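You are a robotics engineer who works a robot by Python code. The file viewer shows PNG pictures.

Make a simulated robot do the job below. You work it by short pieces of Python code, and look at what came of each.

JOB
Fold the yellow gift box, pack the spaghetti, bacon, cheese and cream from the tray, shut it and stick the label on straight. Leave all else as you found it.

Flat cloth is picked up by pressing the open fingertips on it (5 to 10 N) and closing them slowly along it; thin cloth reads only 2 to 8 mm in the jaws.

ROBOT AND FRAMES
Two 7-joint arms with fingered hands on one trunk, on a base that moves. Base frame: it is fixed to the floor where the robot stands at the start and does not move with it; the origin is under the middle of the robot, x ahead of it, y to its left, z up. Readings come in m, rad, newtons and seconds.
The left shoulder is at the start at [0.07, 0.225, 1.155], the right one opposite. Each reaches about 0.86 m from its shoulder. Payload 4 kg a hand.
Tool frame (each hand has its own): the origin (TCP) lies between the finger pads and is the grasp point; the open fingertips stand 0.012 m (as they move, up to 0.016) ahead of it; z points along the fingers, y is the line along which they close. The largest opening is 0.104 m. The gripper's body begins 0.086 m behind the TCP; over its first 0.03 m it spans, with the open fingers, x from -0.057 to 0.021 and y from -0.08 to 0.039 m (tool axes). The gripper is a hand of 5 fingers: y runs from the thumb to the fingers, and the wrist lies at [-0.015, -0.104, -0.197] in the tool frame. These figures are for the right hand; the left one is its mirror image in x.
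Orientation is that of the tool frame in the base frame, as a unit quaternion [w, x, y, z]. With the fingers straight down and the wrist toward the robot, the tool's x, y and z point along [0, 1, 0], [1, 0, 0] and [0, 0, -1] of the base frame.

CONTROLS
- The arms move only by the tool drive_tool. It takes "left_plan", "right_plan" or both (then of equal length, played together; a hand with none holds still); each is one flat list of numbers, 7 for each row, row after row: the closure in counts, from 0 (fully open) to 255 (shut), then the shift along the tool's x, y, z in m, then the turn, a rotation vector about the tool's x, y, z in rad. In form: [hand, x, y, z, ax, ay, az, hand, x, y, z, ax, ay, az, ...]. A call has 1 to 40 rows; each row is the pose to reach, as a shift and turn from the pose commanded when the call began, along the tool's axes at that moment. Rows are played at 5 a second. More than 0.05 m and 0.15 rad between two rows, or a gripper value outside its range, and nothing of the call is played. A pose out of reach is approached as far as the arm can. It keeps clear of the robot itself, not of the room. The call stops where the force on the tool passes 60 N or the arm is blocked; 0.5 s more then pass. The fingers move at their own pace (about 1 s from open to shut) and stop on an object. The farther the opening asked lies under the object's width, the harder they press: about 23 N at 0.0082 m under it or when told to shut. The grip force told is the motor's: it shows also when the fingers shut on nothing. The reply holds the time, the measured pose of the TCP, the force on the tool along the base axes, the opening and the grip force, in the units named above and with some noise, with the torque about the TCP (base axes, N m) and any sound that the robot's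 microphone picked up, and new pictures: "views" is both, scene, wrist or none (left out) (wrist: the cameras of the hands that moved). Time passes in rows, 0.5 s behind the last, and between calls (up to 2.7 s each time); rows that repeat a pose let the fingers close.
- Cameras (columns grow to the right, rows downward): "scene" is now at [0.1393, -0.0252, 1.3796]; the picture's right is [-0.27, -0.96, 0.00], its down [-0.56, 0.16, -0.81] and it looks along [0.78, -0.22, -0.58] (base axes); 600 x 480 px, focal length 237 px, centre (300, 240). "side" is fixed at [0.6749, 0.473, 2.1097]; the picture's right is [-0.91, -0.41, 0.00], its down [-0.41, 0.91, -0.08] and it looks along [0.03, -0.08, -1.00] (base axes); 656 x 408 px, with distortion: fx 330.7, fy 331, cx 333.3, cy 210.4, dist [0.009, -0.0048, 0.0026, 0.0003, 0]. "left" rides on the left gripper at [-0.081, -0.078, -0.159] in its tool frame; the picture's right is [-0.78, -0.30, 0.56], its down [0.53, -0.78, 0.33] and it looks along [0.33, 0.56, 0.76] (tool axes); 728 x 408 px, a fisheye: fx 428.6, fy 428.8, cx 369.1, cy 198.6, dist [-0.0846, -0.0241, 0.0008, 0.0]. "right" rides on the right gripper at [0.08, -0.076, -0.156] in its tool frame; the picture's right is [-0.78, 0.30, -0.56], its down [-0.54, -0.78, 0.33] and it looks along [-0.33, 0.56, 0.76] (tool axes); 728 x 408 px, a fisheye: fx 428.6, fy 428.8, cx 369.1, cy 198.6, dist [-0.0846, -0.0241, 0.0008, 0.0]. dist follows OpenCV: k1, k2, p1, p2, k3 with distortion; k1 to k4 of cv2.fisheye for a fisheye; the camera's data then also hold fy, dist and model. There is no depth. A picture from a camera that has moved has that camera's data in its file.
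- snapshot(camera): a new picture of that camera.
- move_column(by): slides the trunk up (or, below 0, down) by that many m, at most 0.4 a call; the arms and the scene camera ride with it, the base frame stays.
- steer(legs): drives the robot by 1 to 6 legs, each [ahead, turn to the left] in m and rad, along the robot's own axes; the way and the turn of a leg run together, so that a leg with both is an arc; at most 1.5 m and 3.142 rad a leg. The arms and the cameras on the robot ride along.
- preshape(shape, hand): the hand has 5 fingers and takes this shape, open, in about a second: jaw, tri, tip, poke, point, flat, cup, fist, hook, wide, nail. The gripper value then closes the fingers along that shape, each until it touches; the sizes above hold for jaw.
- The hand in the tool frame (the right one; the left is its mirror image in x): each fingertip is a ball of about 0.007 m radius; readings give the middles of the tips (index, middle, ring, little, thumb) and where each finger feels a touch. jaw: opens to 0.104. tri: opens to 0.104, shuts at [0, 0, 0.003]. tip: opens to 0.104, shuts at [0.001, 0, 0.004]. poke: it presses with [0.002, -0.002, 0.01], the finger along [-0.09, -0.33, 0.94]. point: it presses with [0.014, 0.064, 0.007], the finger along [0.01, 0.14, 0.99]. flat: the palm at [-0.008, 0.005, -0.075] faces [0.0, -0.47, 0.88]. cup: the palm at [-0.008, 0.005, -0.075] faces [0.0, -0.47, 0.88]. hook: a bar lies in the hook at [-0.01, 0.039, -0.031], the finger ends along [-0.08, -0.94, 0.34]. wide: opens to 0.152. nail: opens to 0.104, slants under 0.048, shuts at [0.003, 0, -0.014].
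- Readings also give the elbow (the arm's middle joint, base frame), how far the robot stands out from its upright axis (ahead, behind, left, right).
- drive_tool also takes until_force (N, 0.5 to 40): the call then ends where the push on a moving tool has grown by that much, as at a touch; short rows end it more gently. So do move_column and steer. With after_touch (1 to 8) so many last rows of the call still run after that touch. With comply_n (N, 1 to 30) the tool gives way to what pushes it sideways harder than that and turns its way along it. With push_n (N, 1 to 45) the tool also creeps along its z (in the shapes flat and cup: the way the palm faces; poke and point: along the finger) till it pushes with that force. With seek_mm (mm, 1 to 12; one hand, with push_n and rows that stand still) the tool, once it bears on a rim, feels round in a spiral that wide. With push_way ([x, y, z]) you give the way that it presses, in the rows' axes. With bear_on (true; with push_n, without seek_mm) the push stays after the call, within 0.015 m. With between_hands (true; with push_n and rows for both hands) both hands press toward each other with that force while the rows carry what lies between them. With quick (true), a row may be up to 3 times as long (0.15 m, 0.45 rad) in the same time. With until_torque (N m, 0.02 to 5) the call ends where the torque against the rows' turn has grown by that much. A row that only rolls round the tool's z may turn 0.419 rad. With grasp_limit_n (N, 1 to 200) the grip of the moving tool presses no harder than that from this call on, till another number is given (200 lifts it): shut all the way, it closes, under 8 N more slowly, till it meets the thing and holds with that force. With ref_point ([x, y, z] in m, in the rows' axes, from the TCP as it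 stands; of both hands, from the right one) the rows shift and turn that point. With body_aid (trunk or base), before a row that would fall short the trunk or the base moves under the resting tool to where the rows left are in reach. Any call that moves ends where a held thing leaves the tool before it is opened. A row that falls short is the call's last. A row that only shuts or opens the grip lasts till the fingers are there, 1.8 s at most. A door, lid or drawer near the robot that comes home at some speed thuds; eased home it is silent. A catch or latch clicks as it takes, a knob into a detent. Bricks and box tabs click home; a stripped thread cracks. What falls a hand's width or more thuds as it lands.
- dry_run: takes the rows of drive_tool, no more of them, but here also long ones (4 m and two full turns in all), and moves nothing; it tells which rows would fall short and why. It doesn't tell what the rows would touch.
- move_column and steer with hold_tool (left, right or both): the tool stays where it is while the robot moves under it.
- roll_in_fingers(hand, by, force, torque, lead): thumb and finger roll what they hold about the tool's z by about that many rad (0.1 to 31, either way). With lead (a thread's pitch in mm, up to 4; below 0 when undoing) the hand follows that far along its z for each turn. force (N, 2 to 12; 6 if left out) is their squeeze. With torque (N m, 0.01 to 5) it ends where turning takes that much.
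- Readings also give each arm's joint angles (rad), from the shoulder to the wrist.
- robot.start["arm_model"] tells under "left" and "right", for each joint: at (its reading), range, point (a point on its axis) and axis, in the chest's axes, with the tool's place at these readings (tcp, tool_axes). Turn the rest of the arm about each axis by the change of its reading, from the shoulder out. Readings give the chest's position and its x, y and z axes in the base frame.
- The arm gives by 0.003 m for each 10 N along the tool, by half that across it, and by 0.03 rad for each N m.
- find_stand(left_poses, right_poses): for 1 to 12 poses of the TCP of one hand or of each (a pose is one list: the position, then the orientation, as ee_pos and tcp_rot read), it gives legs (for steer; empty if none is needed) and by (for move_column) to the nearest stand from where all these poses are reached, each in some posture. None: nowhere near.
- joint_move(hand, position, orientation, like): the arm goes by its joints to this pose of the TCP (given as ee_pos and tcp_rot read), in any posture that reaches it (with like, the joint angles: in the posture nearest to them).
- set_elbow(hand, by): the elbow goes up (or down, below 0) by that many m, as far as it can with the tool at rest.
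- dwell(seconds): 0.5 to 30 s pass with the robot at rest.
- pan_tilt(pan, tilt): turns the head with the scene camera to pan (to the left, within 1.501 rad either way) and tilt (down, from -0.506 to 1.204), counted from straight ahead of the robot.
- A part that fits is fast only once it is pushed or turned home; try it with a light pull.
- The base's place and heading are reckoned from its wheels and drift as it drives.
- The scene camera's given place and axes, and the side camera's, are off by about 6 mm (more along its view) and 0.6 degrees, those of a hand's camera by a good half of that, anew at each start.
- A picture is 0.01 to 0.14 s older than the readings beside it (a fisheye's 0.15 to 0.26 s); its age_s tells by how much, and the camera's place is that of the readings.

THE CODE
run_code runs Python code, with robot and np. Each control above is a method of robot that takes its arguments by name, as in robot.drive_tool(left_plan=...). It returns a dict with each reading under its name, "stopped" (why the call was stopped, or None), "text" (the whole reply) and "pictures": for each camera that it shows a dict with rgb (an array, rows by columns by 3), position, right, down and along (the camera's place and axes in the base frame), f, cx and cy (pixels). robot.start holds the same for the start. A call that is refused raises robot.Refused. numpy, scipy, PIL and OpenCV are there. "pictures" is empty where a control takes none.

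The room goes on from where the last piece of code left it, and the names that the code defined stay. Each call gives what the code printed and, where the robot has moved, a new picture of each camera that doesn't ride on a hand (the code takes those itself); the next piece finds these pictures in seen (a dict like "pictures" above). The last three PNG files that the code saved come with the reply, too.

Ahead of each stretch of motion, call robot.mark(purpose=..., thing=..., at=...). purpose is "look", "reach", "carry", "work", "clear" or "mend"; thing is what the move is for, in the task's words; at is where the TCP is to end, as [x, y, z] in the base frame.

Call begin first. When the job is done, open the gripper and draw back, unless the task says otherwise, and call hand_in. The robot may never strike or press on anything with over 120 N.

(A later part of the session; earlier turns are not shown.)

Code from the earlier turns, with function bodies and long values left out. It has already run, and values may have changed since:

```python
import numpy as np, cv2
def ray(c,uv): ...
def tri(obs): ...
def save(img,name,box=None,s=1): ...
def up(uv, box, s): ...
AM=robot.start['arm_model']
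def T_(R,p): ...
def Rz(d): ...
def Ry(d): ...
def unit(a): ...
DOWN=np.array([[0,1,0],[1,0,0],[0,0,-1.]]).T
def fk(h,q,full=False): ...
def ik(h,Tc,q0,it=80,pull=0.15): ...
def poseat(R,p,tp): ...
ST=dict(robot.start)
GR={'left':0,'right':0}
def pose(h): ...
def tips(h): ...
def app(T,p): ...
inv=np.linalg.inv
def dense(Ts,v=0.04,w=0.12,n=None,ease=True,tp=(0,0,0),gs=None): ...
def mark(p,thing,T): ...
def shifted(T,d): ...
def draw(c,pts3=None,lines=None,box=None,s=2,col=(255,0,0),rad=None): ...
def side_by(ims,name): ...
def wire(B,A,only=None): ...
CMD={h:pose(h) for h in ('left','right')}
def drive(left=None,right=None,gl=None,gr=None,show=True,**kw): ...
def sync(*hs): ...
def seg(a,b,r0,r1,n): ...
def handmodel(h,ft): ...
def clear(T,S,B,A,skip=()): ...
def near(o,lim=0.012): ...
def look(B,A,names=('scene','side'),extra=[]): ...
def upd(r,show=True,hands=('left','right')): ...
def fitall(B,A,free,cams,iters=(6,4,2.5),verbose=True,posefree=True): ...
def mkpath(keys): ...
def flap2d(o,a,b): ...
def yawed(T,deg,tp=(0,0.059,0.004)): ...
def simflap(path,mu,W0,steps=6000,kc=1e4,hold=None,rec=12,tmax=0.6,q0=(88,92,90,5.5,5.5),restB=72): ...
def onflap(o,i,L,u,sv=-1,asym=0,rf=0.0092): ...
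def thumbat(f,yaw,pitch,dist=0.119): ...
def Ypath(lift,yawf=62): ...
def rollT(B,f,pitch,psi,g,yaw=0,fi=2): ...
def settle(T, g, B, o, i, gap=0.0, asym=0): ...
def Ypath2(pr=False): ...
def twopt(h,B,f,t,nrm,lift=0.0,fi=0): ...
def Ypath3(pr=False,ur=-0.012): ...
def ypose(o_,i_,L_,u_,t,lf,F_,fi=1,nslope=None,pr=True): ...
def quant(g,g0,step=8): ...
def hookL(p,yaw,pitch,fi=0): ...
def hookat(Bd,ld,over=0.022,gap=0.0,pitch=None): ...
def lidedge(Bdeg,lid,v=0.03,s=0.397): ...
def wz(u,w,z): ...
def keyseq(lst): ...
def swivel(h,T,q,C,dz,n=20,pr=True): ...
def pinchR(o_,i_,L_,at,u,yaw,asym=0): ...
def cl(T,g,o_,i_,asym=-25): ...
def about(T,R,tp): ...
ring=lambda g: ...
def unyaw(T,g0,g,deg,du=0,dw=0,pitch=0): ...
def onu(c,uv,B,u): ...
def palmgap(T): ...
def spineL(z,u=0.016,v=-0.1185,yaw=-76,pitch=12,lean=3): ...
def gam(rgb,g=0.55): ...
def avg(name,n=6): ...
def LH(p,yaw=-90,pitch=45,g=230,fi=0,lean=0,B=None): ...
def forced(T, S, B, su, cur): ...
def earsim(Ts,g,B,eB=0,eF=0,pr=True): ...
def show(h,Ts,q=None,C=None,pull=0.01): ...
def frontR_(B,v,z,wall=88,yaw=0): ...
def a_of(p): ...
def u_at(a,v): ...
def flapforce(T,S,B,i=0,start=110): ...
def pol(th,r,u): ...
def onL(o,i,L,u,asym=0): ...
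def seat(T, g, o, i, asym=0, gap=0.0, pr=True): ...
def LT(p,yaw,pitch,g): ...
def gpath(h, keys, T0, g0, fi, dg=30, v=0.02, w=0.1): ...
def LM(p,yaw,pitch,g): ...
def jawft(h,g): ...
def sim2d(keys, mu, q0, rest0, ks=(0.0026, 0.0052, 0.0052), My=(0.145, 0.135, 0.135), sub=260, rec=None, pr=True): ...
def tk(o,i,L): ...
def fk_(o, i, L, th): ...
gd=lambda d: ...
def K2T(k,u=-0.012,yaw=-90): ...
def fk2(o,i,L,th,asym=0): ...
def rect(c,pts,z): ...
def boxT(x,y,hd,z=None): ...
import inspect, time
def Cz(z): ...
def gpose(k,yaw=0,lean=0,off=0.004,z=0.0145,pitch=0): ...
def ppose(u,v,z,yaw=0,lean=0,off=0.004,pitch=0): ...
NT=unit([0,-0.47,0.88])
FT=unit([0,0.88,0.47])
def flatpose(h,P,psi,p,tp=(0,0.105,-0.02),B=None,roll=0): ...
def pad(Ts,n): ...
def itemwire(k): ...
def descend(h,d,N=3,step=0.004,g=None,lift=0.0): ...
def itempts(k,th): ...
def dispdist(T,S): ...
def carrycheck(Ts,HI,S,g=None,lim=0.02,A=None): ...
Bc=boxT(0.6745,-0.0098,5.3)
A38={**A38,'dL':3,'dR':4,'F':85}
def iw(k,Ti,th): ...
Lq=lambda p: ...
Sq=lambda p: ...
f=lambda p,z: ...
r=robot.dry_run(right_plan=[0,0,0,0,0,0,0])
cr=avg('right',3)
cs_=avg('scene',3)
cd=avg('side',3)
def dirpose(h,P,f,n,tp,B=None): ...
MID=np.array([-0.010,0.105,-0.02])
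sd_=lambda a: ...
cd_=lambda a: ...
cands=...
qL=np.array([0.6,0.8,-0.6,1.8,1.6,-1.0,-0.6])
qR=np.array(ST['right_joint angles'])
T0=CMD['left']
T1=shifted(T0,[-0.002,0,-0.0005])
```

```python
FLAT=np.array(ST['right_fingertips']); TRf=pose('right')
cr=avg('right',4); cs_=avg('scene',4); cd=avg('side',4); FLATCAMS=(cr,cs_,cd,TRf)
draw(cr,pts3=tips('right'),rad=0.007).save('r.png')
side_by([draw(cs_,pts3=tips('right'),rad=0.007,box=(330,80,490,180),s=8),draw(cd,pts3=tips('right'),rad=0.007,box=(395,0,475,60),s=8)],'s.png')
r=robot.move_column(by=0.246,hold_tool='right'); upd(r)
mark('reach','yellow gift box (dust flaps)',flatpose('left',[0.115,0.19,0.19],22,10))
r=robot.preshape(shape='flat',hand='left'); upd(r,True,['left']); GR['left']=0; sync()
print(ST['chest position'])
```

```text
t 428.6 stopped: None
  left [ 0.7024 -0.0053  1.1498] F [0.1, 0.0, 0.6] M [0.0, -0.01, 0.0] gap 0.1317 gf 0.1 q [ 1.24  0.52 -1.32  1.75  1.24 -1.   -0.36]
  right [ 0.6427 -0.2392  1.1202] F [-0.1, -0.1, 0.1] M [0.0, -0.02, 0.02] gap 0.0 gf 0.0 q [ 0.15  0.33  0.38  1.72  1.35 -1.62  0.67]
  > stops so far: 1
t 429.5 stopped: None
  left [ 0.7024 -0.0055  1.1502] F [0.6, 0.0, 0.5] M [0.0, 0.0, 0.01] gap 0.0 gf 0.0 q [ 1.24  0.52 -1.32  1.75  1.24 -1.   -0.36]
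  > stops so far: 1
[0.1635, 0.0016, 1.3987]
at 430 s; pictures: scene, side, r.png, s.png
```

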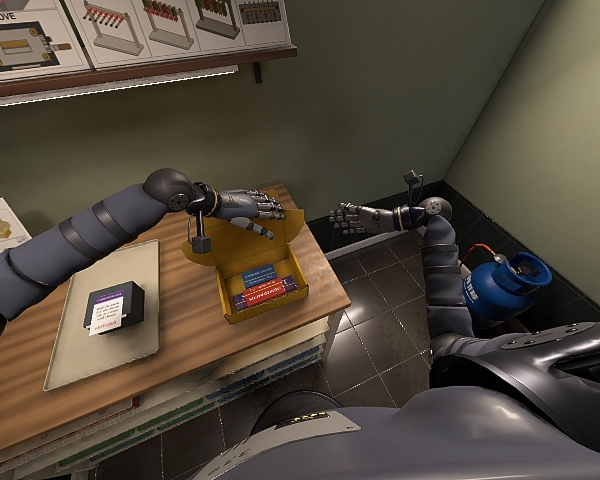

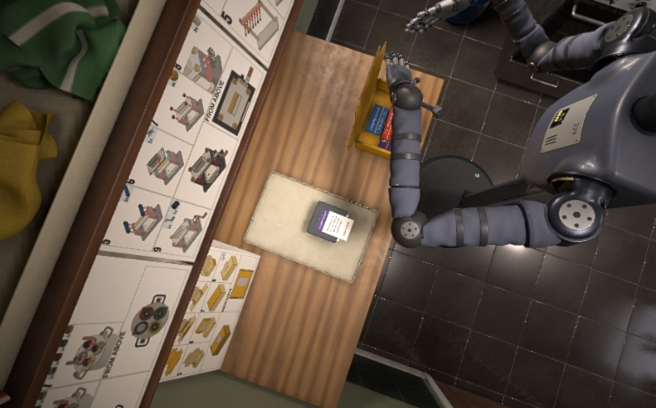

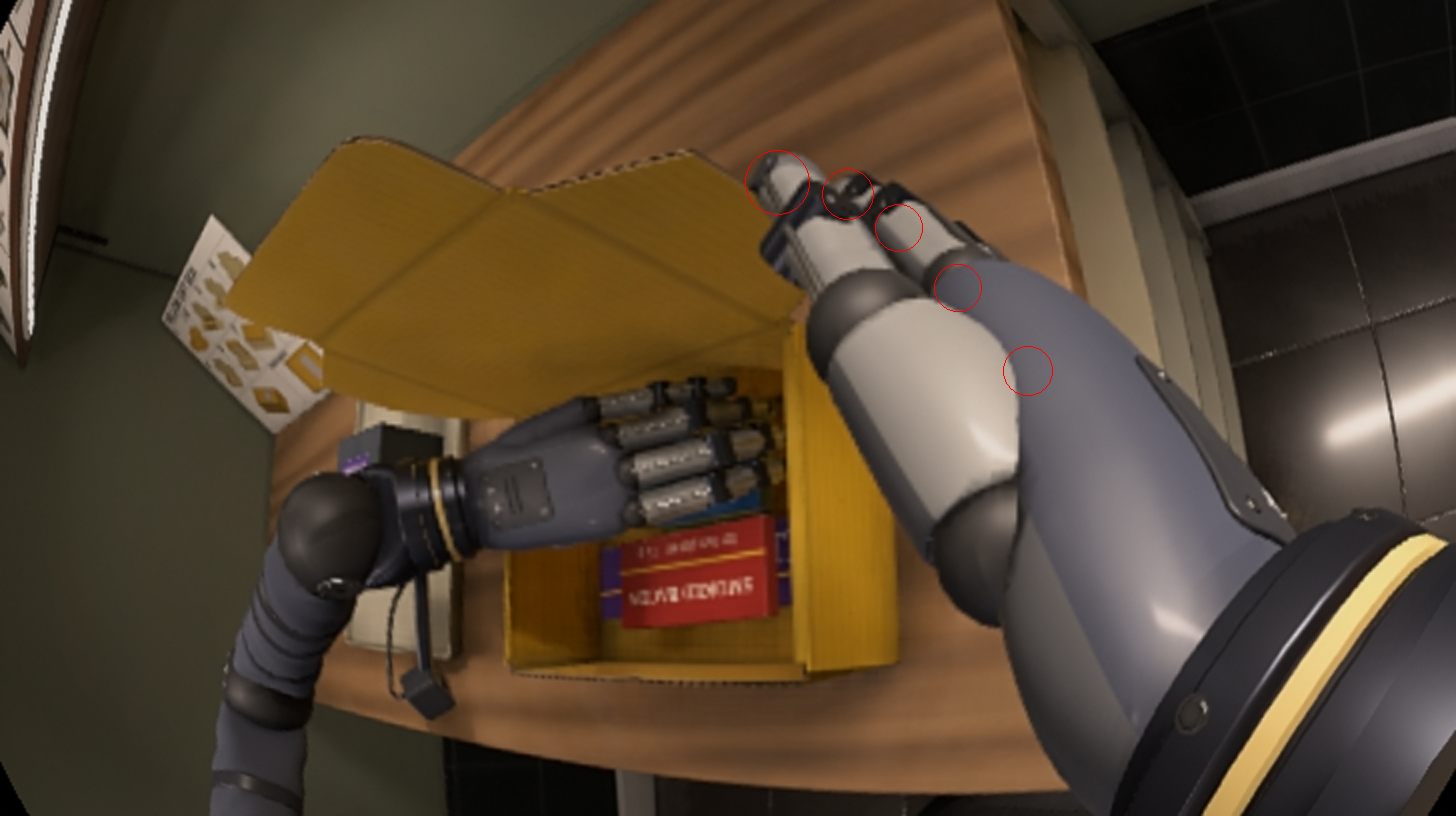

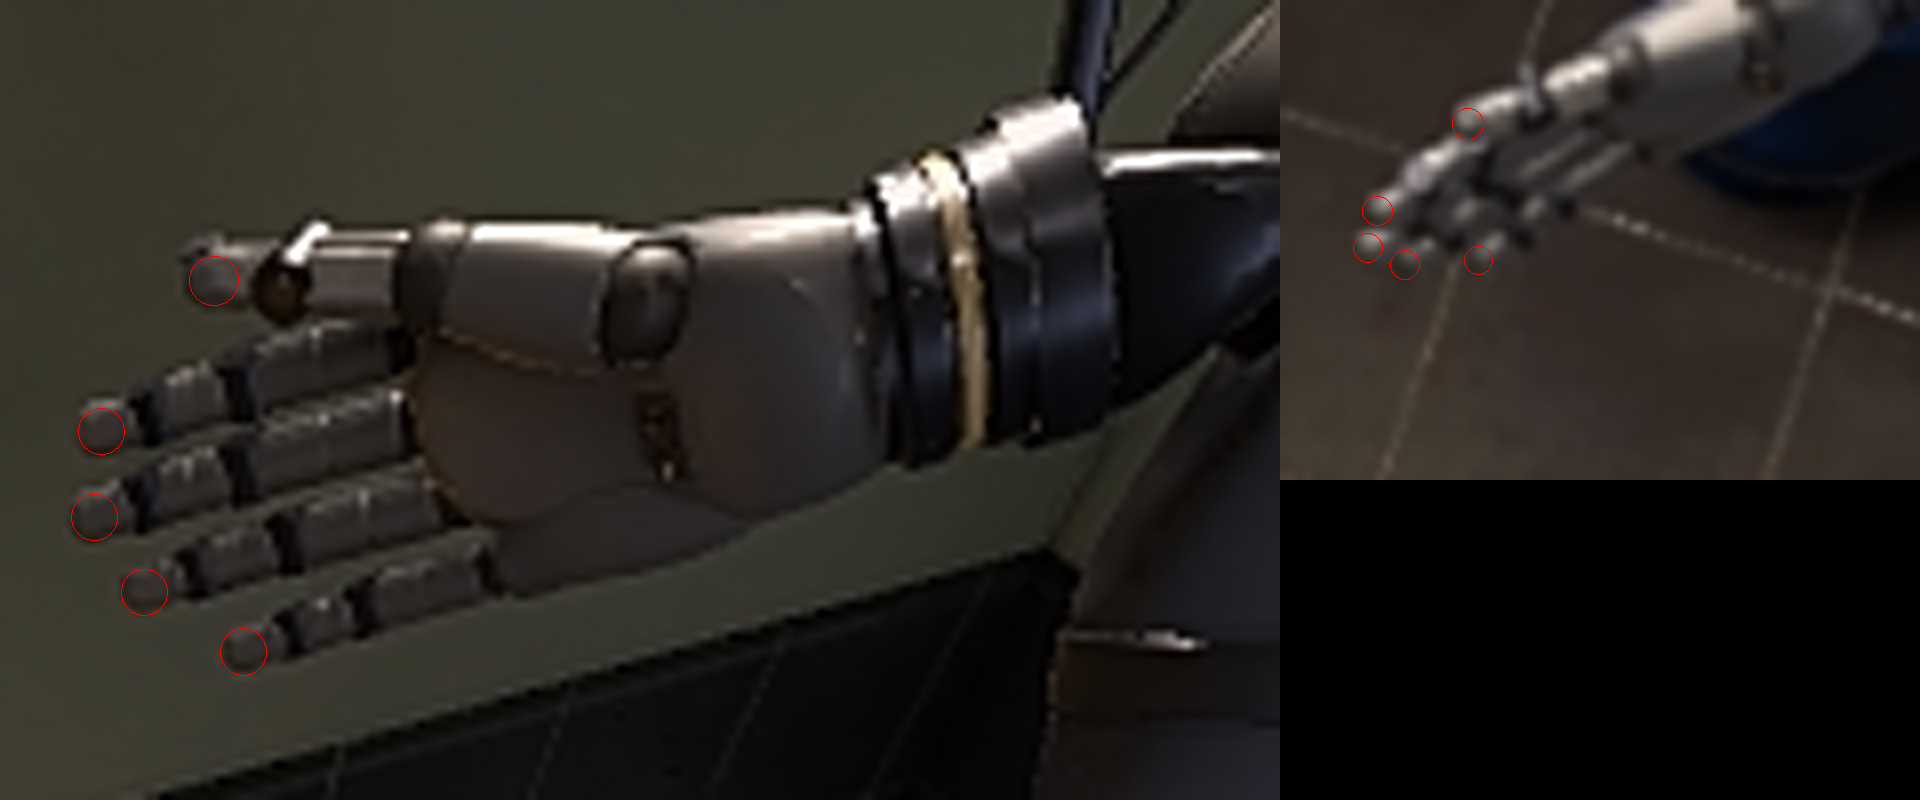

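```python
cr,cs_,cd,TRf=FLATCAMS
def ontool(c,uv,axis,val):
    Ti=inv(TRf); o=app(Ti,c['position']); d=Ti[:3,:3]@ray(c,uv); s=(val-o@axis)/(d@axis); return o+s*d
EX=np.array([1.,0,0]); fn_=lambda p:np.array([p[0],p@FT,p@NT]).round(4)
print('tips',[fn_(p) for p in FLAT])
for k,pr,ps in (('tip',(847,195),(100,430)),('DIP',(860,187),(143,410)),('PIP',(892,197),(238,385)),('MCP',(955,280),(405,345))):
    a=ontool(cr,up(pr,(0,0),2),EX,0.0115); X_,e=tri([(cr,up(pr,(0,0),2)),(cs_,up(ps,(330,80),8))])
    print(k,fn_(a),fn_(app(inv(TRf),X_)),e)
for k,ps in (('mid',[(93,517),(137,497),(243,470),(408,425)]),('ring',[(144,592),(190,572),(287,543),(450,500)]),('little',[(243,652),(283,632),(360,600),(490,565)]),('thumb',[(213,280),(280,285),(425,275),(648,300)])):
    print(k,[fn_(ontool(cs_,up(p,(330,80),8),NT,n)) for p,n in zip(ps,(-0.068,-0.073,-0.079,-0.08) if k!='thumb' else (-0.068,-0.068,-0.068,-0.068))])
save(gam(cr['rgb'],0.7),'r.png',(360,55,540,185),7)
```

```text
tips [array([ 0.0121,  0.0732, -0.0679]), array([-0.0098,  0.0842, -0.068 ]), array([-0.0331,  0.0752, -0.0675]), array([-0.0545,  0.0493, -0.0675]), array([ 0.0398,  0.0282, -0.0677])]
tip [ 0.0115  0.0757 -0.0672] [ 0.0124  0.0733 -0.0676] [array([-0.3, -0.2]), array([0. , 0.1])]
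DIP [ 0.0115  0.0719 -0.0719] [ 0.0139  0.0628 -0.0733] [array([0.7, 0.6]), array([-0.1, -0.2])]
PIP [ 0.0115  0.0472 -0.079 ] [ 0.0131  0.038  -0.0802] [array([2.4, 2.3]), array([-0.4, -0.7])]
MCP [ 0.0115 -0.0094 -0.0827] [ 0.0104 -0.0079 -0.0824] [array([0.7, 0.7]), array([-0.1, -0.2])]
mid [array([-0.0096,  0.0847, -0.068 ]), array([-0.0084,  0.0723, -0.073 ]), array([-0.0094,  0.042 , -0.079 ]), array([-0.008 , -0.0056, -0.08  ])]
ring [array([-0.0331,  0.0757, -0.068 ]), array([-0.0316,  0.0627, -0.073 ]), array([-0.0308,  0.0349, -0.079 ]), array([-0.0283, -0.012 , -0.08  ])]
little [array([-0.0546,  0.0499, -0.068 ]), array([-0.0527,  0.0393, -0.073 ]), array([-0.0495,  0.0181, -0.079 ]), array([-0.0463, -0.0186, -0.08  ])]
thumb [array([ 0.04  ,  0.0286, -0.068 ]), array([ 0.0343,  0.0113, -0.068 ]), array([ 0.0272, -0.0246, -0.068 ]), array([ 0.0095, -0.0721, -0.068 ])]
at 430 s; pictures: r.png
```

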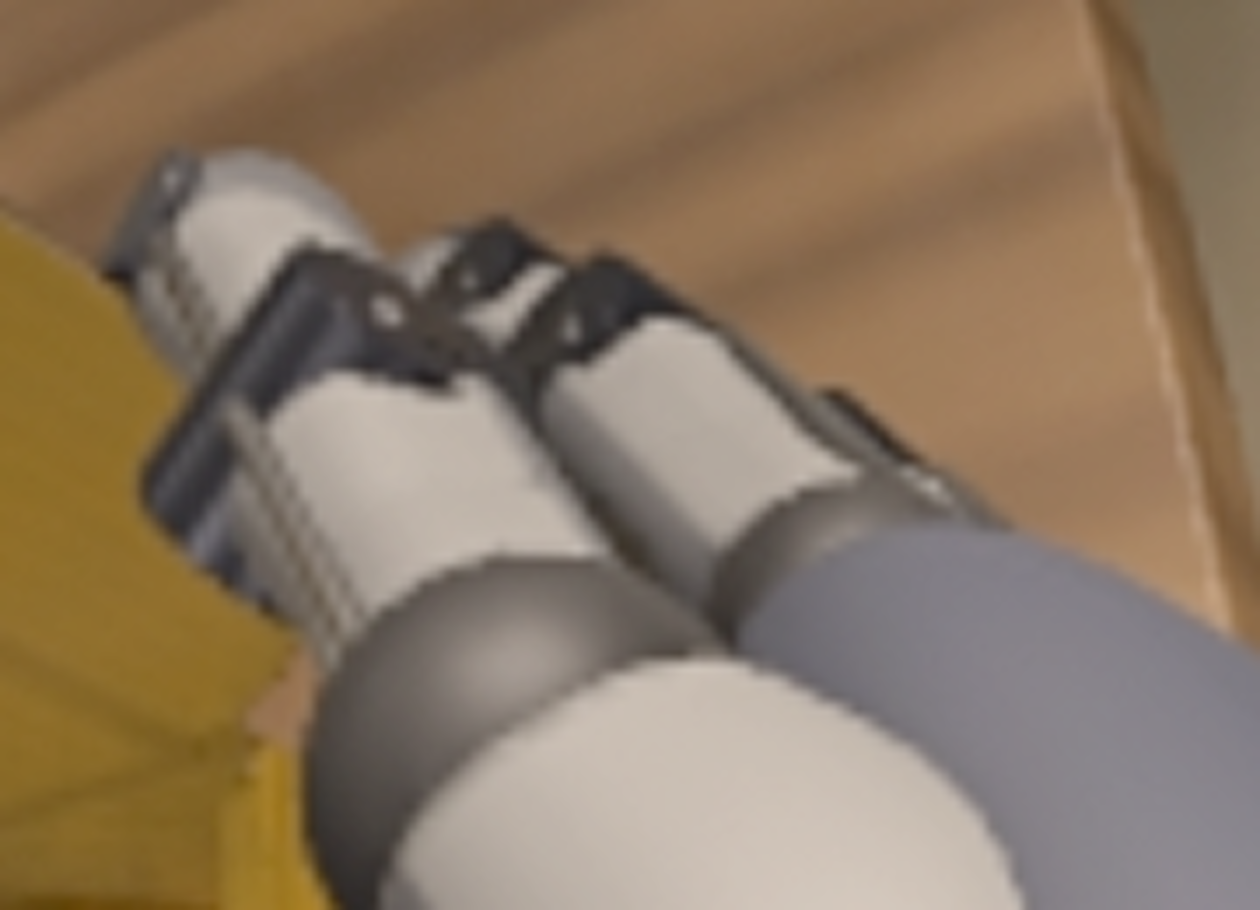

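```python
FJ=[[(0.012,0.0732,-0.068),(0.0125,0.063,-0.0733),(0.012,0.038,-0.080),(0.0105,-0.008,-0.0825)],
    [(-0.0098,0.0842,-0.068),(-0.009,0.0725,-0.0735),(-0.009,0.042,-0.081),(-0.008,-0.006,-0.083)],
    [(-0.0331,0.0752,-0.0677),(-0.0318,0.063,-0.0733),(-0.0305,0.035,-0.080),(-0.028,-0.012,-0.082)],
    [(-0.0545,0.0493,-0.0677),(-0.0528,0.039,-0.0725),(-0.0495,0.018,-0.078),(-0.046,-0.019,-0.08)],
    [(0.0398,0.0282,-0.0677),(0.0343,0.011,-0.068),(0.027,-0.025,-0.068),(0.0095,-0.072,-0.07)]]
FR=[(0.007,0.0072,0.008,0.009)]*4+[(0.0085,0.009,0.012,0.016)]
XFN=np.c_[[1,0,0],FT,NT]
def flatS(h,step=0.008,only=None,body=True):
    S=[]
    for i,(J,R) in enumerate(zip(FJ,FR)):
        if only is not None and i not in only: continue
        for j in range(3):
            a,b=XFN@J[j],XFN@J[j+1]; n=max(2,int(np.linalg.norm(b-a)/step)+1); S+=seg(a,b,R[j],R[j+1],n)[(1 if j else 0):]
    if body:
        for x in (0.004,-0.017,-0.038): S+=seg([x,0.016,-0.088],[-0.015+(x+0.017)*0.7,-0.036,-0.118],0.019,0.022,4)
        S+=seg([-0.015,-0.055,-0.132],[-0.015,-0.104,-0.197],0.036,0.047,4)
        S+=[np.r_[0.082,-0.083,-0.166,0.024],np.r_[0.045,-0.08,-0.165,0.012]]
    S=np.array(S)
    if h=='left': S[:,0]*=-1
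    return S
FS={h:flatS(h) for h in ('left','right')}
MID=XFN@FJ[1][0]
def mirror(h,p): return np.array(p)*([-1,1,1] if h=='left' else 1)
cams=[avg('scene',4),avg('side',4),avg('right',3)]
Bn,An=fitall(Bc,A38,['B','F','lid','tuck','dL','dR'],cams)
Bn,An=fitall(Bc,A38,['B','F','lid','tuck','dL','dR'],cams[:2])
Bn,An=fitall(Bc,A38,['B','F','lid','tuck','dL','dR'],cams[2:])
draw(cams[2],lines=wire(Bc,A38)).save('r.png'); look(Bc,A38)
```

```text
fit [ 0.673  -0.0101  4.3573] {'B': (79.0, 1.5), 'F': (83.9, 0.4), 'lid': (11.0, 2.2), 'tuck': (-3.2, 1.3), 'dL': (16.5, 2.1), 'dR': (3.3, 0.9)} n [116, 41, 136] med 0.43
fit [ 0.6731 -0.0105  4.474 ] {'B': (87.4, 3.6), 'F': (95.7, 3.8), 'lid': (-5.1, 5.4), 'tuck': (11.7, 2.1), 'dL': (3.0, 12.0), 'dR': (6.8, 1.7)} n [90, 60] med 0.47
fit [ 0.6609 -0.0081  4.1648] {'B': (74.2, 1.5), 'F': (92.7, 0.3), 'lid': (13.2, 2.2), 'tuck': (-0.5, 1.6), 'dL': (13.3, 2.2), 'dR': (1.4, 1.0)} n [212] med 0.46
at 430 s; pictures: r.png, a.png
```

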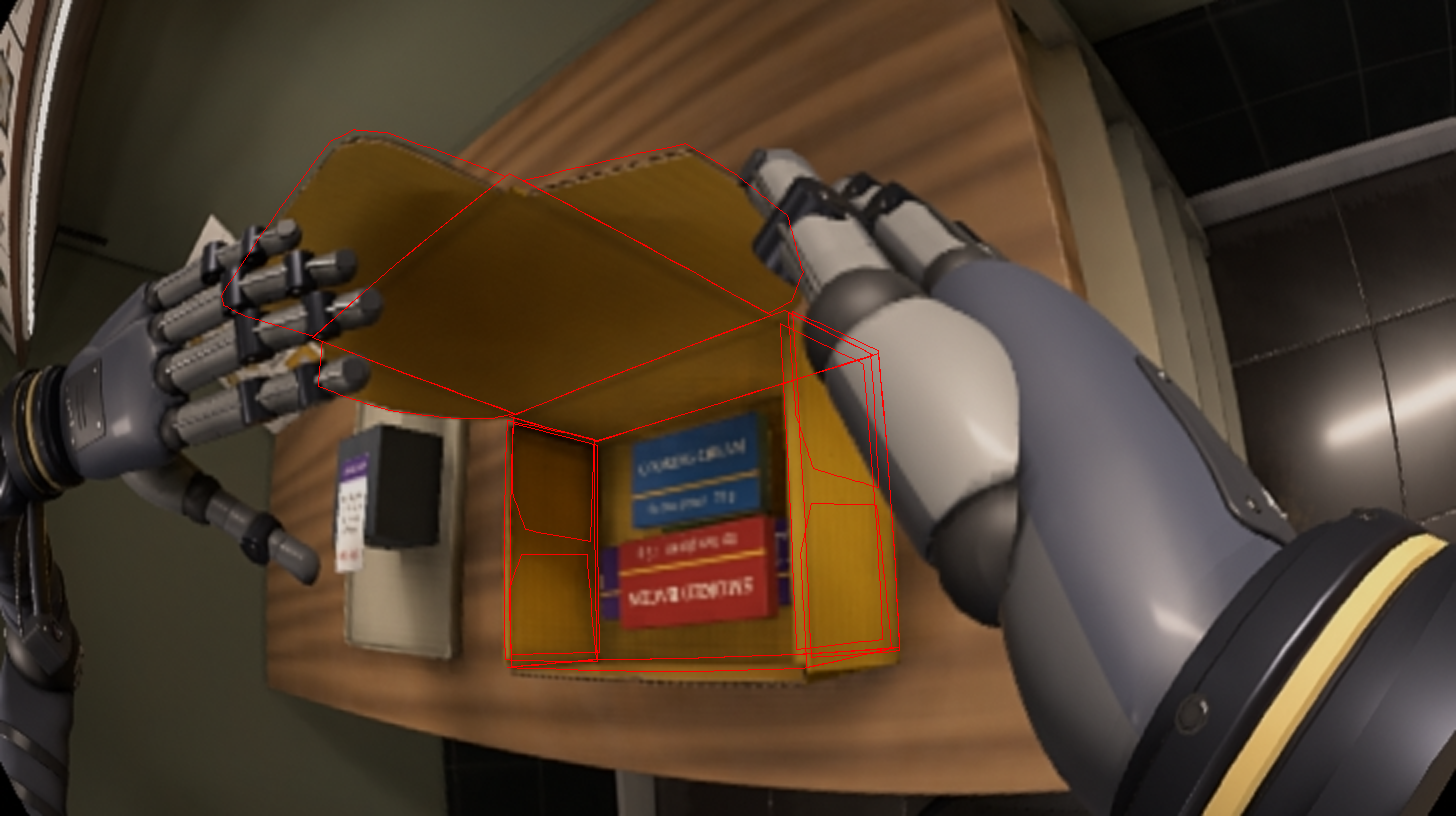

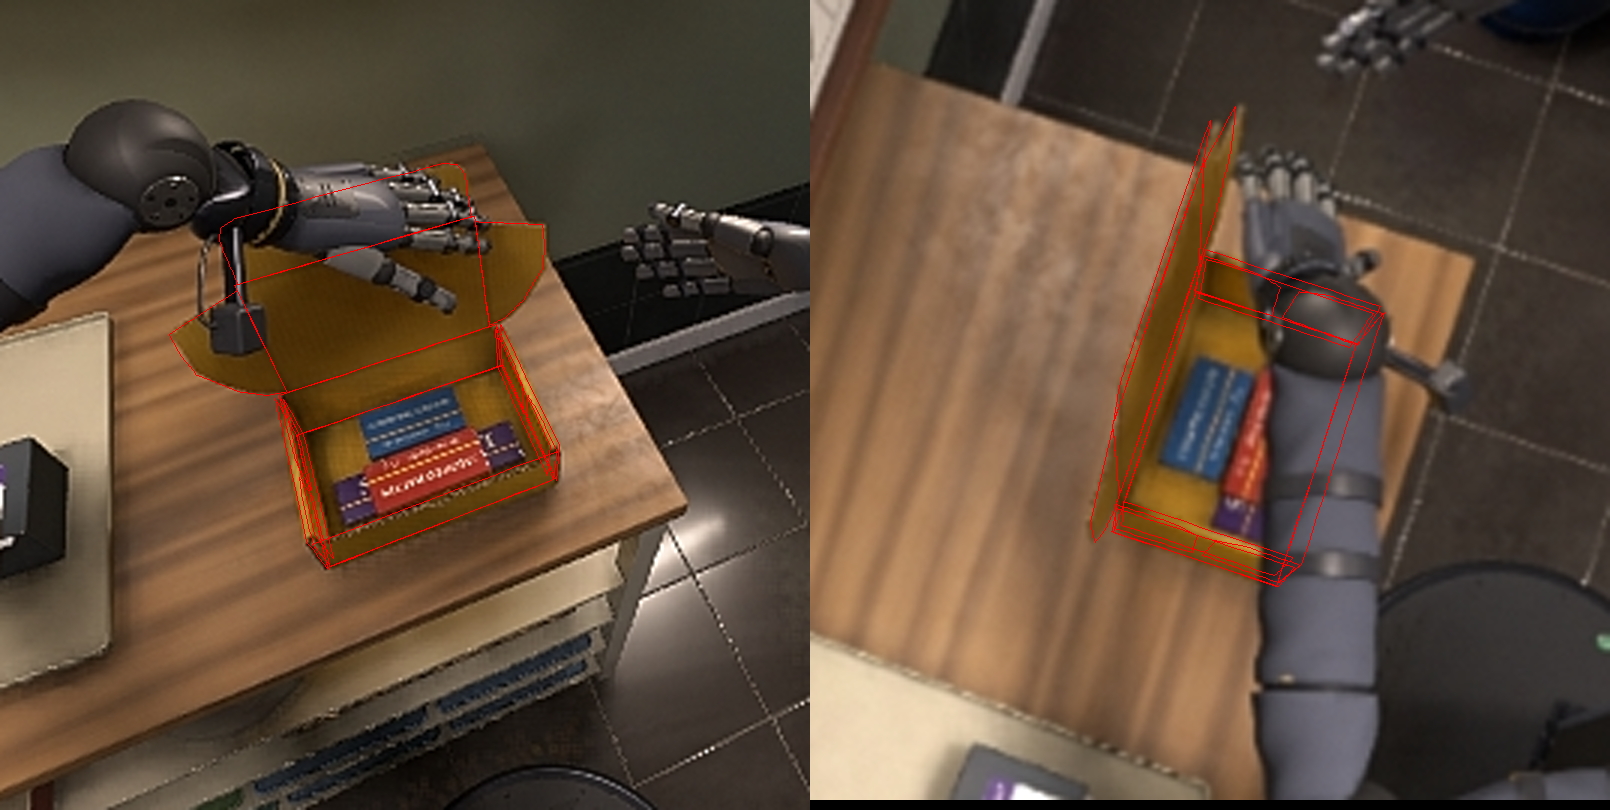

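```python
Bc=boxT(0.673,-0.010,4.8)
HU,HZ=0.0846,0.081
D_=np.pi/180
FLAPP=np.array([(.002,0),(.007,.019),(.027,.042),(.068,.067),(.10,.070),(.127,.069),(.151,0),(.002,0)])
def flapframe(al,ph,sv):
    ea=np.array([-sd_(al),0,cd_(al)]); en=np.array([-cd_(al),0,-sd_(al)]); ev=np.array([0,sv,0.])
    ed=ev*cd_(ph)+en*sd_(ph); eo=ev*sd_(ph)-en*cd_(ph)
    return np.array([HU,sv*0.114,HZ]),ea,ed,eo
def fpose(h,P,psi,p,roll=0,tp=None,B=None):
    return flatpose(h,P,psi,p,mirror(h,MID if tp is None else tp),np.eye(4) if B is None else B,roll)
def edgeC(s):   # palmar surface point of the middle finger, s behind its tip
    f=FJ[1][0][1]-s; fs=[j[1] for j in FJ[1]][::-1]
    return XFN@[-0.009,f,np.interp(f,fs,[j[2] for j in FJ[1]][::-1])+np.interp(f,fs,FR[1][::-1])*1.03]
def dustkeys(h,a0=0.113,s=0.027,pen=0.001,al0=-6,alE=56,phE=101,pE=38):
    sv=1 if h=='left' else -1; K=[]
    def edge(al,ph,psi,p=0,out=0,back=0):
        O,ea,ed,eo=flapframe(al,ph,sv); P=O+ea*a0+ed*(0.0695-pen)+eo*0.001+np.array([back,sv*out,0])
        return fpose(h,P,psi,p,0,edgeC(s))
    def face(al,ph,psi,p,a,d,roll=0):
        O,ea,ed,eo=flapframe(al,ph,sv); return fpose(h,O+ea*a+ed*d+eo*(0.0085-pen),psi,p,roll)
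    K+=[edge(al0,3,5,0,0.012,0.008),edge(al0,3,5,0,0.002,0.002),edge(al0+2,14,5),edge(al0+4,28,5),edge(al0+5,42,6),edge(al0+6,56,8)]
    K+=[face(1,72,12,2,a0,0.0425),face(2,87,17,5,a0+0.001,0.042),face(4,phE,20,8,a0+0.002,0.041)]
    for t in (0.2,0.4,0.6,0.8,1.0): K.append(face(4+(alE-4)*t,phE,20+3*t,8+(pE-8)*t,a0+0.002+0.002*t,0.041,roll=0))
    return K
def simdust(K,cases,sub=220,kc=2500.,verbose=True):
    # right side only, lid torque doubled; cases: (mu, du, dv(out), dz, phi0)
    cs=np.array(cases,float); n=len(cs); mu=cs[:,0]; off=np.c_[cs[:,1],-cs[:,2],cs[:,3]]
    Sf=[flatS('right',0.0012,[i],False) for i in range(5)]; m=min(len(s) for s in Sf); Sf=np.array([s[np.linspace(0,len(s)-1,m).round().astype(int)] for s in Sf]); Sf=Sf[:,:int(m*0.8)]
    q=np.c_[np.full(n,-6*D_),cs[:,4]*D_]; rest=q.copy(); k=np.array([0.21,0.135]); Y=60*D_; ft=np.zeros((n,5,3)); out=[]; Xp=None
    A=FLAPP[:-1]; Dv=FLAPP[1:]-A; Tp=None
    for ki in range(len(K)-1):
        for T in dense([K[ki],K[ki+1]],n=sub//4,ease=False):
            X=app(T,Sf[...,:3].reshape(-1,3)).reshape(5,-1,3)[None]+off[:,None,None]; qp=q.copy()
            al,ph=q.T; ea=np.c_[-np.sin(al),0*al,np.cos(al)]; en=np.c_[-np.cos(al),0*al,-np.sin(al)]; ev=np.array([0,-1.,0]); ed=ev*np.cos(ph)[:,None]+en*np.sin(ph)[:,None]; eo=ev*np.sin(ph)[:,None]-en*np.cos(ph)[:,None]
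            O=np.array([HU,-0.114,HZ]); R=np.stack([ea,ed,eo],1); L=np.einsum('nij,nfmj->nfmi',R,X-O)
            x=L[...,None,:2]; t=np.clip(((x-A)*Dv).sum(-1)/(Dv*Dv).sum(-1),0,1); cp=A+t[...,None]*Dv; e=np.linalg.norm(x-cp,axis=-1); j=e.argmin(-1)
            cpe=np.take_along_axis(cp,j[...,None,None],-2)[...,0,:]; ins=((Dv[:,0]*(x[...,1]-A[:,1])-Dv[:,1]*(x[...,0]-A[:,0]))<0).all(-1)
            cl=np.concatenate([np.where(ins[...,None],L[...,:2],cpe),np.clip(L[...,2:],-0.0015,0.0015)],-1); dv=cl-L; ds=np.linalg.norm(dv,axis=-1); gap=ds-Sf[None,...,3]; jj=gap.argmin(-1)
            g=lambda Z:np.take_along_axis(Z,jj[...,None,None],2)[:,:,0]
            c=g(cl); nn=np.einsum('nij,nfi->nfj',R,g(dv/ds[...,None])); gp=gap.min(-1); cw=np.einsum('nij,nfi->nfj',R,c)+O
            Ja=np.cross([0,-1.,0],cw-O); Jp=-eo[:,None]*c[...,1:2]+ed[:,None]*c[...,2:3]; J=np.stack([Ja,Jp],-1)
            vh=0*cw if Tp is None else (cw-off[:,None])-app(Tp@inv(T),(cw-off[:,None]).reshape(-1,3)).reshape(n,5,3); Tp=T
            dq=np.zeros((n,2))
            for it in range(25):
                dx=np.einsum('nfij,nj->nfi',J,dq); N=np.maximum(-(gp+(dx*nn).sum(-1)),0)*kc
                f=ft+kc*(vh-dx); f-=nn*(f*nn).sum(-1,keepdims=True); mg=np.linalg.norm(f,axis=-1)+1e-12; sc=np.minimum(1,mu[:,None]*N/mg); f=f*sc[...,None]
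                F=N[...,None]*nn+f; tau=np.einsum('nfij,nfi->nj',J,F); tau[:,0]*=2
                tau-=k*np.clip(q+dq-rest,-Y,Y)+k*4.5*D_*np.tanh(dq/0.0005); tau[:,0]+=0.045*np.sin(q[:,0])
                act=(N>0)*1.0; Jn=np.einsum('nfij,nfi->nfj',J,nn); H=kc*(np.einsum('nf,nfi,nfj->nij',act*(1-sc),Jn,Jn)+np.einsum('nf,nfki,nfkj->nij',act*sc,J,J)); H[:,0]*=2
                H=H+np.eye(2)[None]*(k*(1+4.5*D_/np.maximum(abs(dq),0.0005)))[:,None,:]+np.eye(2)*0.3
                dq+=np.clip(0.7*np.linalg.solve(H,tau[...,None])[...,0],-0.01,0.01)
            ft=f; q=q+dq; rest=np.clip(rest,q-Y,q+Y)
        jm=N.argmax(1); out.append(np.c_[q/D_,F.sum(1),jm,c[np.arange(n),jm,:2]])
    return np.array(out)
K=dustkeys('right')
cases=[(mu,0,0,0,4) for mu in (0.45,0.6,1.0)]+[(0.6,0,0.004,0,4),(0.6,0,-0.004,0,4),(0.6,0.006,0,0,4),(0.6,-0.006,0,0,4),(0.6,0,0,0.005,4),(0.6,0,0,-0.005,4),(0.6,0,-0.004,0,-2),(1.0,0,-0.004,0,4),(1.0,0,0.004,0,4)]
t0=time.time(); o=simdust(K,cases); print(time.time()-t0)
for i,cse in enumerate(cases):
    print(cse,' '.join('%.0f/%.0f'%(r[0],r[1]) for r in o[:,i])); print('     F',o[[2,4,7,-1],i,2:5].round(1).tolist(),'fing',o[:,i,5].astype(int).tolist(),'c',o[-1,i,6:].round(3))
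```

```text
13.500412464141846
(0.45, 0, 0, 0, 4) -7/12 -2/23 5/34 8/47 11/60 14/71 15/80 16/110 23/109 30/106 36/105 40/104 41/101
     F [[-0.7, 1.1, 0.6], [-1.3, 1.9, 0.8], [-0.9, 10.1, 1.5], [0.1, 2.2, -0.6]] fing [3, 3, 3, 3, 3, 3, 1, 1, 1, 0, 0, 0, 0] c [0.117 0.051]
(0.6, 0, 0, 0, 4) -12/14 -6/26 1/36 4/49 7/62 10/73 11/83 13/105 22/106 29/105 36/105 43/106 50/106
     F [[-0.8, 1.1, 0.9], [-1.5, 1.7, 1.1], [-1.4, 6.8, 2.6], [1.5, 4.6, -1.6]] fing [3, 3, 3, 3, 3, 3, 1, 1, 1, 0, 0, 0, 0] c [0.124 0.032]
(1.0, 0, 0, 0, 4) -14/16 -7/26 -2/38 1/50 3/63 4/72 6/85 7/102 18/102 26/103 34/103 42/105 51/106
     F [[-1.0, 0.9, 1.3], [-1.2, 1.9, 0.9], [-1.8, 4.7, 3.5], [3.8, 4.8, -2.7]] fing [3, 3, 3, 3, 3, 2, 1, 1, 1, 0, 0, 0, 0] c [0.124 0.031]
(0.6, 0, 0.004, 0, 4) -6/4 -5/19 -1/26 -1/40 0/54 3/68 4/80 6/95 16/95 25/96 34/96 42/97 50/99
     F [[-0.4, 1.2, 0.9], [-0.4, 2.1, 0.3], [-1.1, 4.0, 1.9], [1.9, 4.5, -1.7]] fing [3, 3, 2, 2, 2, 2, 1, 1, 1, 1, 0, 0, 0] c [0.124 0.033]
(0.6, 0, -0.004, 0, 4) -10/17 -3/28 5/38 8/49 11/62 14/75 15/89 15/120 22/115 28/112 34/110 38/108 40/105
     F [[-0.9, 1.1, 0.8], [-1.7, 2.0, 1.1], [-0.2, 9.1, 0.0], [0.1, 1.9, -0.7]] fing [3, 3, 3, 3, 3, 3, 1, 1, 0, 0, 0, 0, 0] c [0.116 0.054]
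(0.6, 0.006, 0, 0, 4) -6/6 -4/22 2/33 5/46 7/59 10/71 12/81 13/109 21/110 29/108 36/107 42/107 49/107
     F [[-0.7, 1.1, 0.8], [-1.5, 1.8, 1.2], [-1.3, 9.4, 2.6], [1.3, 4.4, -1.5]] fing [3, 3, 3, 3, 3, 3, 1, 1, 1, 0, 0, 0, 0] c [0.119 0.031]
(0.6, -0.006, 0, 0, 4) -14/13 -9/22 -4/33 -2/46 1/59 4/74 5/86 7/100 17/100 26/100 34/102 41/103 49/104
     F [[-0.5, 1.3, 1.0], [-0.8, 2.5, 1.1], [-1.0, 3.9, 1.5], [1.4, 3.8, -1.4]] fing [3, 2, 2, 2, 2, 2, 1, 1, 1, 1, 0, 0, 0] c [0.128 0.039]
(0.6, 0, 0, 0.005, 4) -11/15 -6/26 1/36 5/48 8/61 10/72 12/82 13/106 23/107 30/107 37/107 43/107 49/107
     F [[-0.7, 1.2, 0.9], [-1.4, 1.8, 1.1], [-1.5, 7.6, 2.9], [1.5, 4.8, -1.6]] fing [3, 3, 3, 3, 3, 3, 1, 1, 1, 0, 0, 0, 0] c [0.127 0.03 ]
(0.6, 0, 0, -0.005, 4) -6/5 -6/23 -3/31 -1/44 1/57 4/72 5/85 7/102 18/102 26/102 34/102 42/103 49/104
     F [[-0.3, 1.5, 0.9], [-1.0, 1.8, 1.1], [-1.1, 4.4, 1.7], [1.4, 4.0, -1.4]] fing [3, 3, 3, 2, 2, 2, 1, 1, 1, 0, 0, 0, 0] c [0.12  0.038]
(0.6, 0, -0.004, 0, -2) 7/-17 24/-24 42/-35 57/-47 68/-60 74/-71 76/-79 78/-88 86/-87 94/-86 71/-29 79/-28 87/-27
     F [[-0.6, 3.9, -0.9], [-1.1, 2.8, 0.0], [-2.1, 2.9, 0.6], [-0.4, -0.3, -0.5]] fing [2, 2, 2, 2, 2, 3, 3, 3, 3, 3, 2, 2, 2] c [0.141 0.008]
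(1.0, 0, -0.004, 0, 4) -16/21 -9/30 -2/41 2/53 5/66 7/76 9/91 11/113 20/113 28/111 35/112 43/113 51/114
     F [[-1.1, 0.9, 1.5], [-2.1, 1.6, 1.7], [-2.0, 6.4, 3.9], [3.4, 4.9, -2.5]] fing [3, 3, 3, 3, 3, 3, 1, 1, 1, 0, 0, 0, 0] c [0.124 0.031]
(1.0, 0, 0.004, 0, 4) -6/4 -5/19 -1/32 1/40 2/54 3/68 5/80 6/95 17/95 26/96 34/96 43/97 51/99
     F [[-0.5, 1.3, 0.6], [-1.1, 1.5, 1.5], [-1.8, 4.2, 3.4], [4.3, 5.2, -2.9]] fing [3, 3, 3, 2, 2, 2, 1, 1, 1, 1, 0, 0, 0] c [0.125 0.029]
at 430 s; pictures: none, as the robot has not moved
```

```python
def dustkeys(h,a0=0.108,s=0.027,pen=0.001,al0=-6,alE=57,phE=101,pE=38,p0=12,r0=9,psi0=4,aE=0.116,rE=-6,lead=0.0):
    sv=1 if h=='left' else -1; K=[]
    def edge(al,ph,psi,p,roll,out=0,back=0):
        O,ea,ed,eo=flapframe(al,ph,sv); P=O+ea*a0+ed*(0.0695-pen+lead)+eo*0.001+np.array([back,sv*out,0])
        return fpose(h,P,psi,p,roll,edgeC(s))
    def face(al,ph,psi,p,a,d,roll=0):
        O,ea,ed,eo=flapframe(al,ph,sv); return fpose(h,O+ea*a+ed*d+eo*(0.0085-pen),psi,p,roll)
    am=a0-s*sd_(p0); d0=0.0695-s*cd_(p0)
    K+=[edge(al0,3,psi0,p0,r0,0.02,0.002),edge(al0,3,psi0,p0,r0,0.007,0.001),edge(al0+1,8,psi0,p0,r0,0.003),edge(al0+2,18,psi0,p0,r0,0.002),edge(al0+4,30,psi0,p0,r0,0.002),edge(al0+5,43,psi0+1,p0,r0,0.002),edge(al0+6,56,psi0+3,p0,r0*0.8,0.002)]
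    K+=[face(1,72,11,p0,am+0.002,d0,r0*0.5),face(2,87,16,p0,am+0.006,d0,r0*0.2),face(4,phE,20,p0+1,am+0.010,d0-0.001,0)]
    for t in (0.2,0.4,0.6,0.8,1.0): K.append(face(4+(alE-4)*t,phE,20+4*t,p0+1+(pE-p0-1)*t,(am+0.01)*(1-t)+aE*t,d0-0.001-0.002*t,roll=rE*t))
    return K
cases=[(mu,0,0,0,4) for mu in (0.45,0.6,1.0)]+[(0.6,0,0.004,0,4),(0.6,0,-0.004,0,4),(0.6,0.006,0,0,4),(0.6,-0.006,0,0,4),(0.6,0,0,0.005,4),(0.6,0,0,-0.005,4),(0.6,0,-0.004,0,-2),(0.6,0.006,-0.004,0,0),(0.6,-0.006,-0.004,0,0),(1.0,0,-0.004,0,4),(1.0,0,0.004,0,4)]
def rep(o,cases):
    for i,cse in enumerate(cases):
        print(cse,' '.join('%.0f/%.0f'%(r[0],r[1]) for r in o[:,i]),'|',''.join(str(int(x)) for x in o[:,i,5]),'Fmax %.1f'%np.linalg.norm(o[:,i,2:5],axis=1).max(),'c',o[-1,i,6:].round(3))
K=dustkeys('right'); o=simdust(K,cases,sub=160); rep(o,cases)
```

```text
(0.45, 0, 0, 0, 4) -6/4 -7/12 -7/23 -3/33 3/39 3/53 6/70 7/86 8/102 17/102 25/102 32/101 39/100 44/100 | 00001201110000 Fmax 4.9 c [0.118 0.044]
(0.6, 0, 0, 0, 4) -6/4 -9/15 -8/25 -5/35 -3/47 -2/58 -0/75 1/87 2/100 13/100 22/100 30/99 37/99 45/100 | 00000001111000 Fmax 4.0 c [0.118 0.043]
(1.0, 0, 0, 0, 4) -6/4 -9/15 -8/24 -5/35 -3/47 -2/58 -1/76 0/87 2/100 12/100 21/100 30/99 38/100 47/100 | 00000001111000 Fmax 5.1 c [0.119 0.04 ]
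(0.6, 0, 0.004, 0, 4) -6/4 -6/5 -5/17 -4/30 -3/43 -2/55 -1/71 1/82 2/95 12/95 22/95 31/95 40/95 48/95 | 00000001111000 Fmax 4.5 c [0.12  0.037]
(0.6, 0, -0.004, 0, 4) -6/4 -11/23 -8/30 -5/39 -2/49 1/59 3/78 4/92 5/107 15/107 23/106 30/105 37/105 43/104 | 00000001110000 Fmax 4.5 c [0.116 0.047]
(0.6, 0.006, 0, 0, 4) -6/4 -6/6 -7/20 -4/32 -3/44 -1/56 0/73 2/86 3/101 14/102 22/102 30/101 38/101 45/101 | 00000001110000 Fmax 4.7 c [0.114 0.038]
(0.6, -0.006, 0, 0, 4) -6/4 -10/18 -8/27 -5/37 -3/48 -1/60 1/76 2/87 3/99 13/99 22/99 30/99 37/99 45/99 | 00000001111000 Fmax 4.7 c [0.122 0.048]
(0.6, 0, 0, 0.005, 4) -6/4 -6/4 -7/18 -4/30 -2/42 -0/56 2/74 3/86 4/101 14/101 23/101 31/100 38/100 45/100 | 01000001110000 Fmax 5.1 c [0.122 0.04 ]
(0.6, 0, 0, -0.005, 4) -6/4 -9/16 -8/25 -5/35 -3/46 -1/58 0/75 2/87 3/100 13/100 23/100 31/99 39/99 47/100 | 00000001111000 Fmax 4.0 c [0.116 0.043]
(0.6, 0, -0.004, 0, -2) 0/-13 11/-25 23/-29 34/-36 46/-47 56/-59 63/-75 64/-87 64/-98 74/-98 84/-97 94/-96 104/-95 115/-94 | 00211122222222 Fmax 6.8 c [0.121 0.069]
(0.6, 0.006, -0.004, 0, 0) -6/0 -1/0 -6/21 -3/32 1/43 2/56 3/75 5/92 6/110 15/110 23/108 29/107 36/106 42/104 | 00000001110000 Fmax 13.2 c [0.111 0.046]
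(0.6, -0.006, -0.004, 0, 0) -4/-0 -7/19 -3/26 3/31 5/44 5/57 7/77 8/92 9/107 18/107 26/106 33/106 40/105 46/105 | 00012201110000 Fmax 9.7 c [0.123 0.045]
(1.0, 0, -0.004, 0, 4) -6/4 -12/22 -9/30 -6/39 -3/50 -2/61 -0/80 1/92 3/105 13/105 22/105 29/105 37/105 46/105 | 00000001110000 Fmax 6.3 c [0.119 0.042]
(1.0, 0, 0.004, 0, 4) -6/4 -6/5 -8/20 -5/31 -4/43 -3/56 -2/72 -1/83 0/95 10/95 21/95 30/95 39/95 48/95 | 00000001111000 Fmax 5.5 c [0.12  0.037]
at 430 s; pictures: none, as the robot has not moved
```

```python
def dustkeys(h,a0=0.108,s=0.029,pen=0.001,al0=-5,alE=56,phE=101,pE=40,p0=12,r0=9,psi0=4,aE=0.116,rE=-12):
    sv=1 if h=='left' else -1; K=[]
    def edge(al,ph,psi,p,roll,out=0,back=0):
        O,ea,ed,eo=flapframe(al,ph,sv); P=O+ea*a0+ed*(0.0695-pen)+eo*0.001+np.array([back,sv*out,0])
        return fpose(h,P,psi,p,roll,edgeC(s))
    def face(al,ph,psi,p,a,d,roll=0):
        O,ea,ed,eo=flapframe(al,ph,sv); return fpose(h,O+ea*a+ed*d+eo*(0.0085-pen),psi,p,roll)
    am=a0-s*sd_(p0); d0=0.0695-s*cd_(p0)
    K+=[edge(al0,3,psi0,p0,r0,0.02,0.014),edge(al0,3,psi0,p0,r0,0.008,0.011),edge(al0+1,8,psi0,p0,r0,0.003),edge(al0+2,18,psi0,p0,r0,0.002),edge(al0+4,30,psi0,p0,r0,0.002),edge(al0+5,43,psi0+1,p0,r0,0.002),edge(al0+6,56,psi0+3,p0,r0*0.7,0.002)]
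    K+=[face(2,72,12,p0,am+0.005,d0,r0*0.2),face(3,87,17,p0,am+0.010,d0,-3),face(5,phE,22,p0+1,aE,d0-0.001,-7)]
    for t in (0.2,0.4,0.6,0.8,1.0): K.append(face(5+(alE-5)*t,phE,22+4*t,p0+1+(pE-p0-1)*t,aE,d0-0.001,roll=-7+(rE+7)*min(1,2*t)))
    return K
K=dustkeys('right'); o=simdust(K,cases,sub=160); rep(o,cases)
AC=lambda al,phL,phR,th=6:{**A38,'lid':al+90-A38['B'],'dL':phL,'dR':phR,'tuck':th}
for T,r_ in zip(K[1:],o[:,1]):
    print(app(T,MID).round(3),near(clear(T,FS['right'],np.eye(4),AC(r_[0],r_[1],r_[1]),skip=('dR',)),0.02).replace('table','t'))
```

```text
(0.45, 0, 0, 0, 4) -6/4 -6/11 -4/22 -2/33 4/40 4/54 5/71 7/86 7/101 18/102 28/102 37/102 44/101 51/100 | 00001221111100 Fmax 5.3 c [0.121 0.029]
(0.6, 0, 0, 0, 4) -6/4 -7/12 -6/23 -3/34 -2/46 -0/58 3/73 4/86 5/100 15/100 25/100 35/101 44/101 52/101 | 00000021111100 Fmax 6.4 c [0.122 0.026]
(1.0, 0, 0, 0, 4) -6/4 -7/12 -6/23 -3/33 -2/46 -0/58 1/75 2/87 3/100 13/100 23/100 34/100 43/100 52/101 | 00000001111100 Fmax 8.0 c [0.122 0.026]
(0.6, 0, 0.004, 0, 4) -6/4 -5/5 -7/19 -5/31 -3/44 -2/56 0/71 1/82 3/94 13/94 23/94 33/95 43/95 53/95 | 00000001111110 Fmax 4.6 c [0.123 0.023]
(0.6, 0, -0.004, 0, 4) -6/4 -7/18 -5/26 -2/36 2/44 4/57 5/77 6/92 7/108 18/108 27/108 34/106 41/105 48/106 | 00000201111000 Fmax 5.2 c [0.12  0.035]
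(0.6, 0.006, 0, 0, 4) -6/4 -5/6 -6/20 -4/32 -2/44 -1/56 2/72 3/86 4/101 15/102 25/102 35/102 43/102 51/101 | 00000021111100 Fmax 7.0 c [0.117 0.024]
(0.6, -0.006, 0, 0, 4) -6/4 -7/16 -6/26 -3/36 -1/47 1/59 3/75 4/87 5/99 15/99 25/99 34/99 43/99 51/99 | 00000001111100 Fmax 5.3 c [0.126 0.032]
(0.6, 0, 0, 0.005, 4) -6/4 -6/5 -6/18 -4/30 -2/43 -0/56 2/74 3/86 4/100 14/100 24/100 34/101 42/101 50/100 | 01000001111100 Fmax 7.5 c [0.124 0.027]
(0.6, 0, 0, -0.005, 4) -6/4 -6/13 -6/24 -3/34 -1/46 0/57 2/74 3/86 4/100 15/100 25/100 36/100 44/100 53/100 | 00000001111100 Fmax 6.0 c [0.119 0.028]
(0.6, 0, -0.004, 0, -2) -6/-2 9/-11 23/-17 42/-29 58/-40 70/-47 76/-68 78/-81 78/-91 86/-90 94/-89 71/-32 78/-30 86/-30 | 00222333333222 Fmax 11.3 c [0.142 0.005]
(0.6, 0.006, -0.004, 0, 0) -6/0 0/0 -4/21 1/30 2/43 3/56 4/75 6/92 7/110 17/110 26/109 33/107 39/106 46/106 | 00001221111000 Fmax 10.5 c [0.114 0.035]
(0.6, -0.006, -0.004, 0, 0) -6/0 2/4 -1/23 3/32 4/45 5/58 7/77 8/92 9/107 18/106 28/106 36/105 43/105 49/105 | 00012221111000 Fmax 16.5 c [0.125 0.036]
(1.0, 0, -0.004, 0, 4) -6/4 -7/18 -5/26 -2/36 -0/48 1/59 3/78 4/92 6/106 16/106 26/106 35/106 43/106 51/108 | 00000001111000 Fmax 7.6 c [0.121 0.028]
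(1.0, 0, 0.004, 0, 4) -6/4 -5/5 -7/19 -5/31 -3/44 -2/56 -1/72 -0/83 1/94 11/94 21/94 31/94 42/94 52/95 | 00000001111110 Fmax 4.5 c [0.122 0.027]
[ 0.13  -0.187  0.182] 
[ 0.112 -0.181  0.182] 
[ 0.098 -0.178  0.183] 
[ 0.081 -0.172  0.182] 
[ 0.066 -0.163  0.182] 
[ 0.054 -0.15   0.181] 
[ 0.044 -0.134  0.187] 
[ 0.038 -0.124  0.191] 
[ 0.034 -0.114  0.193] 
[ 0.015 -0.114  0.182] 
[-0.002 -0.114  0.168] 
[-0.016 -0.114  0.152] tuck:16(39) lid:17(0)
[-0.027 -0.114  0.133] tuck:10(39) lid:14(39)
[-0.034 -0.114  0.112] lid:5(39) tuck:8(39) iR:12(21) F:13(31) oR:13(31) eFR:14(21)
at 430 s; pictures: none, as the robot has not moved
```

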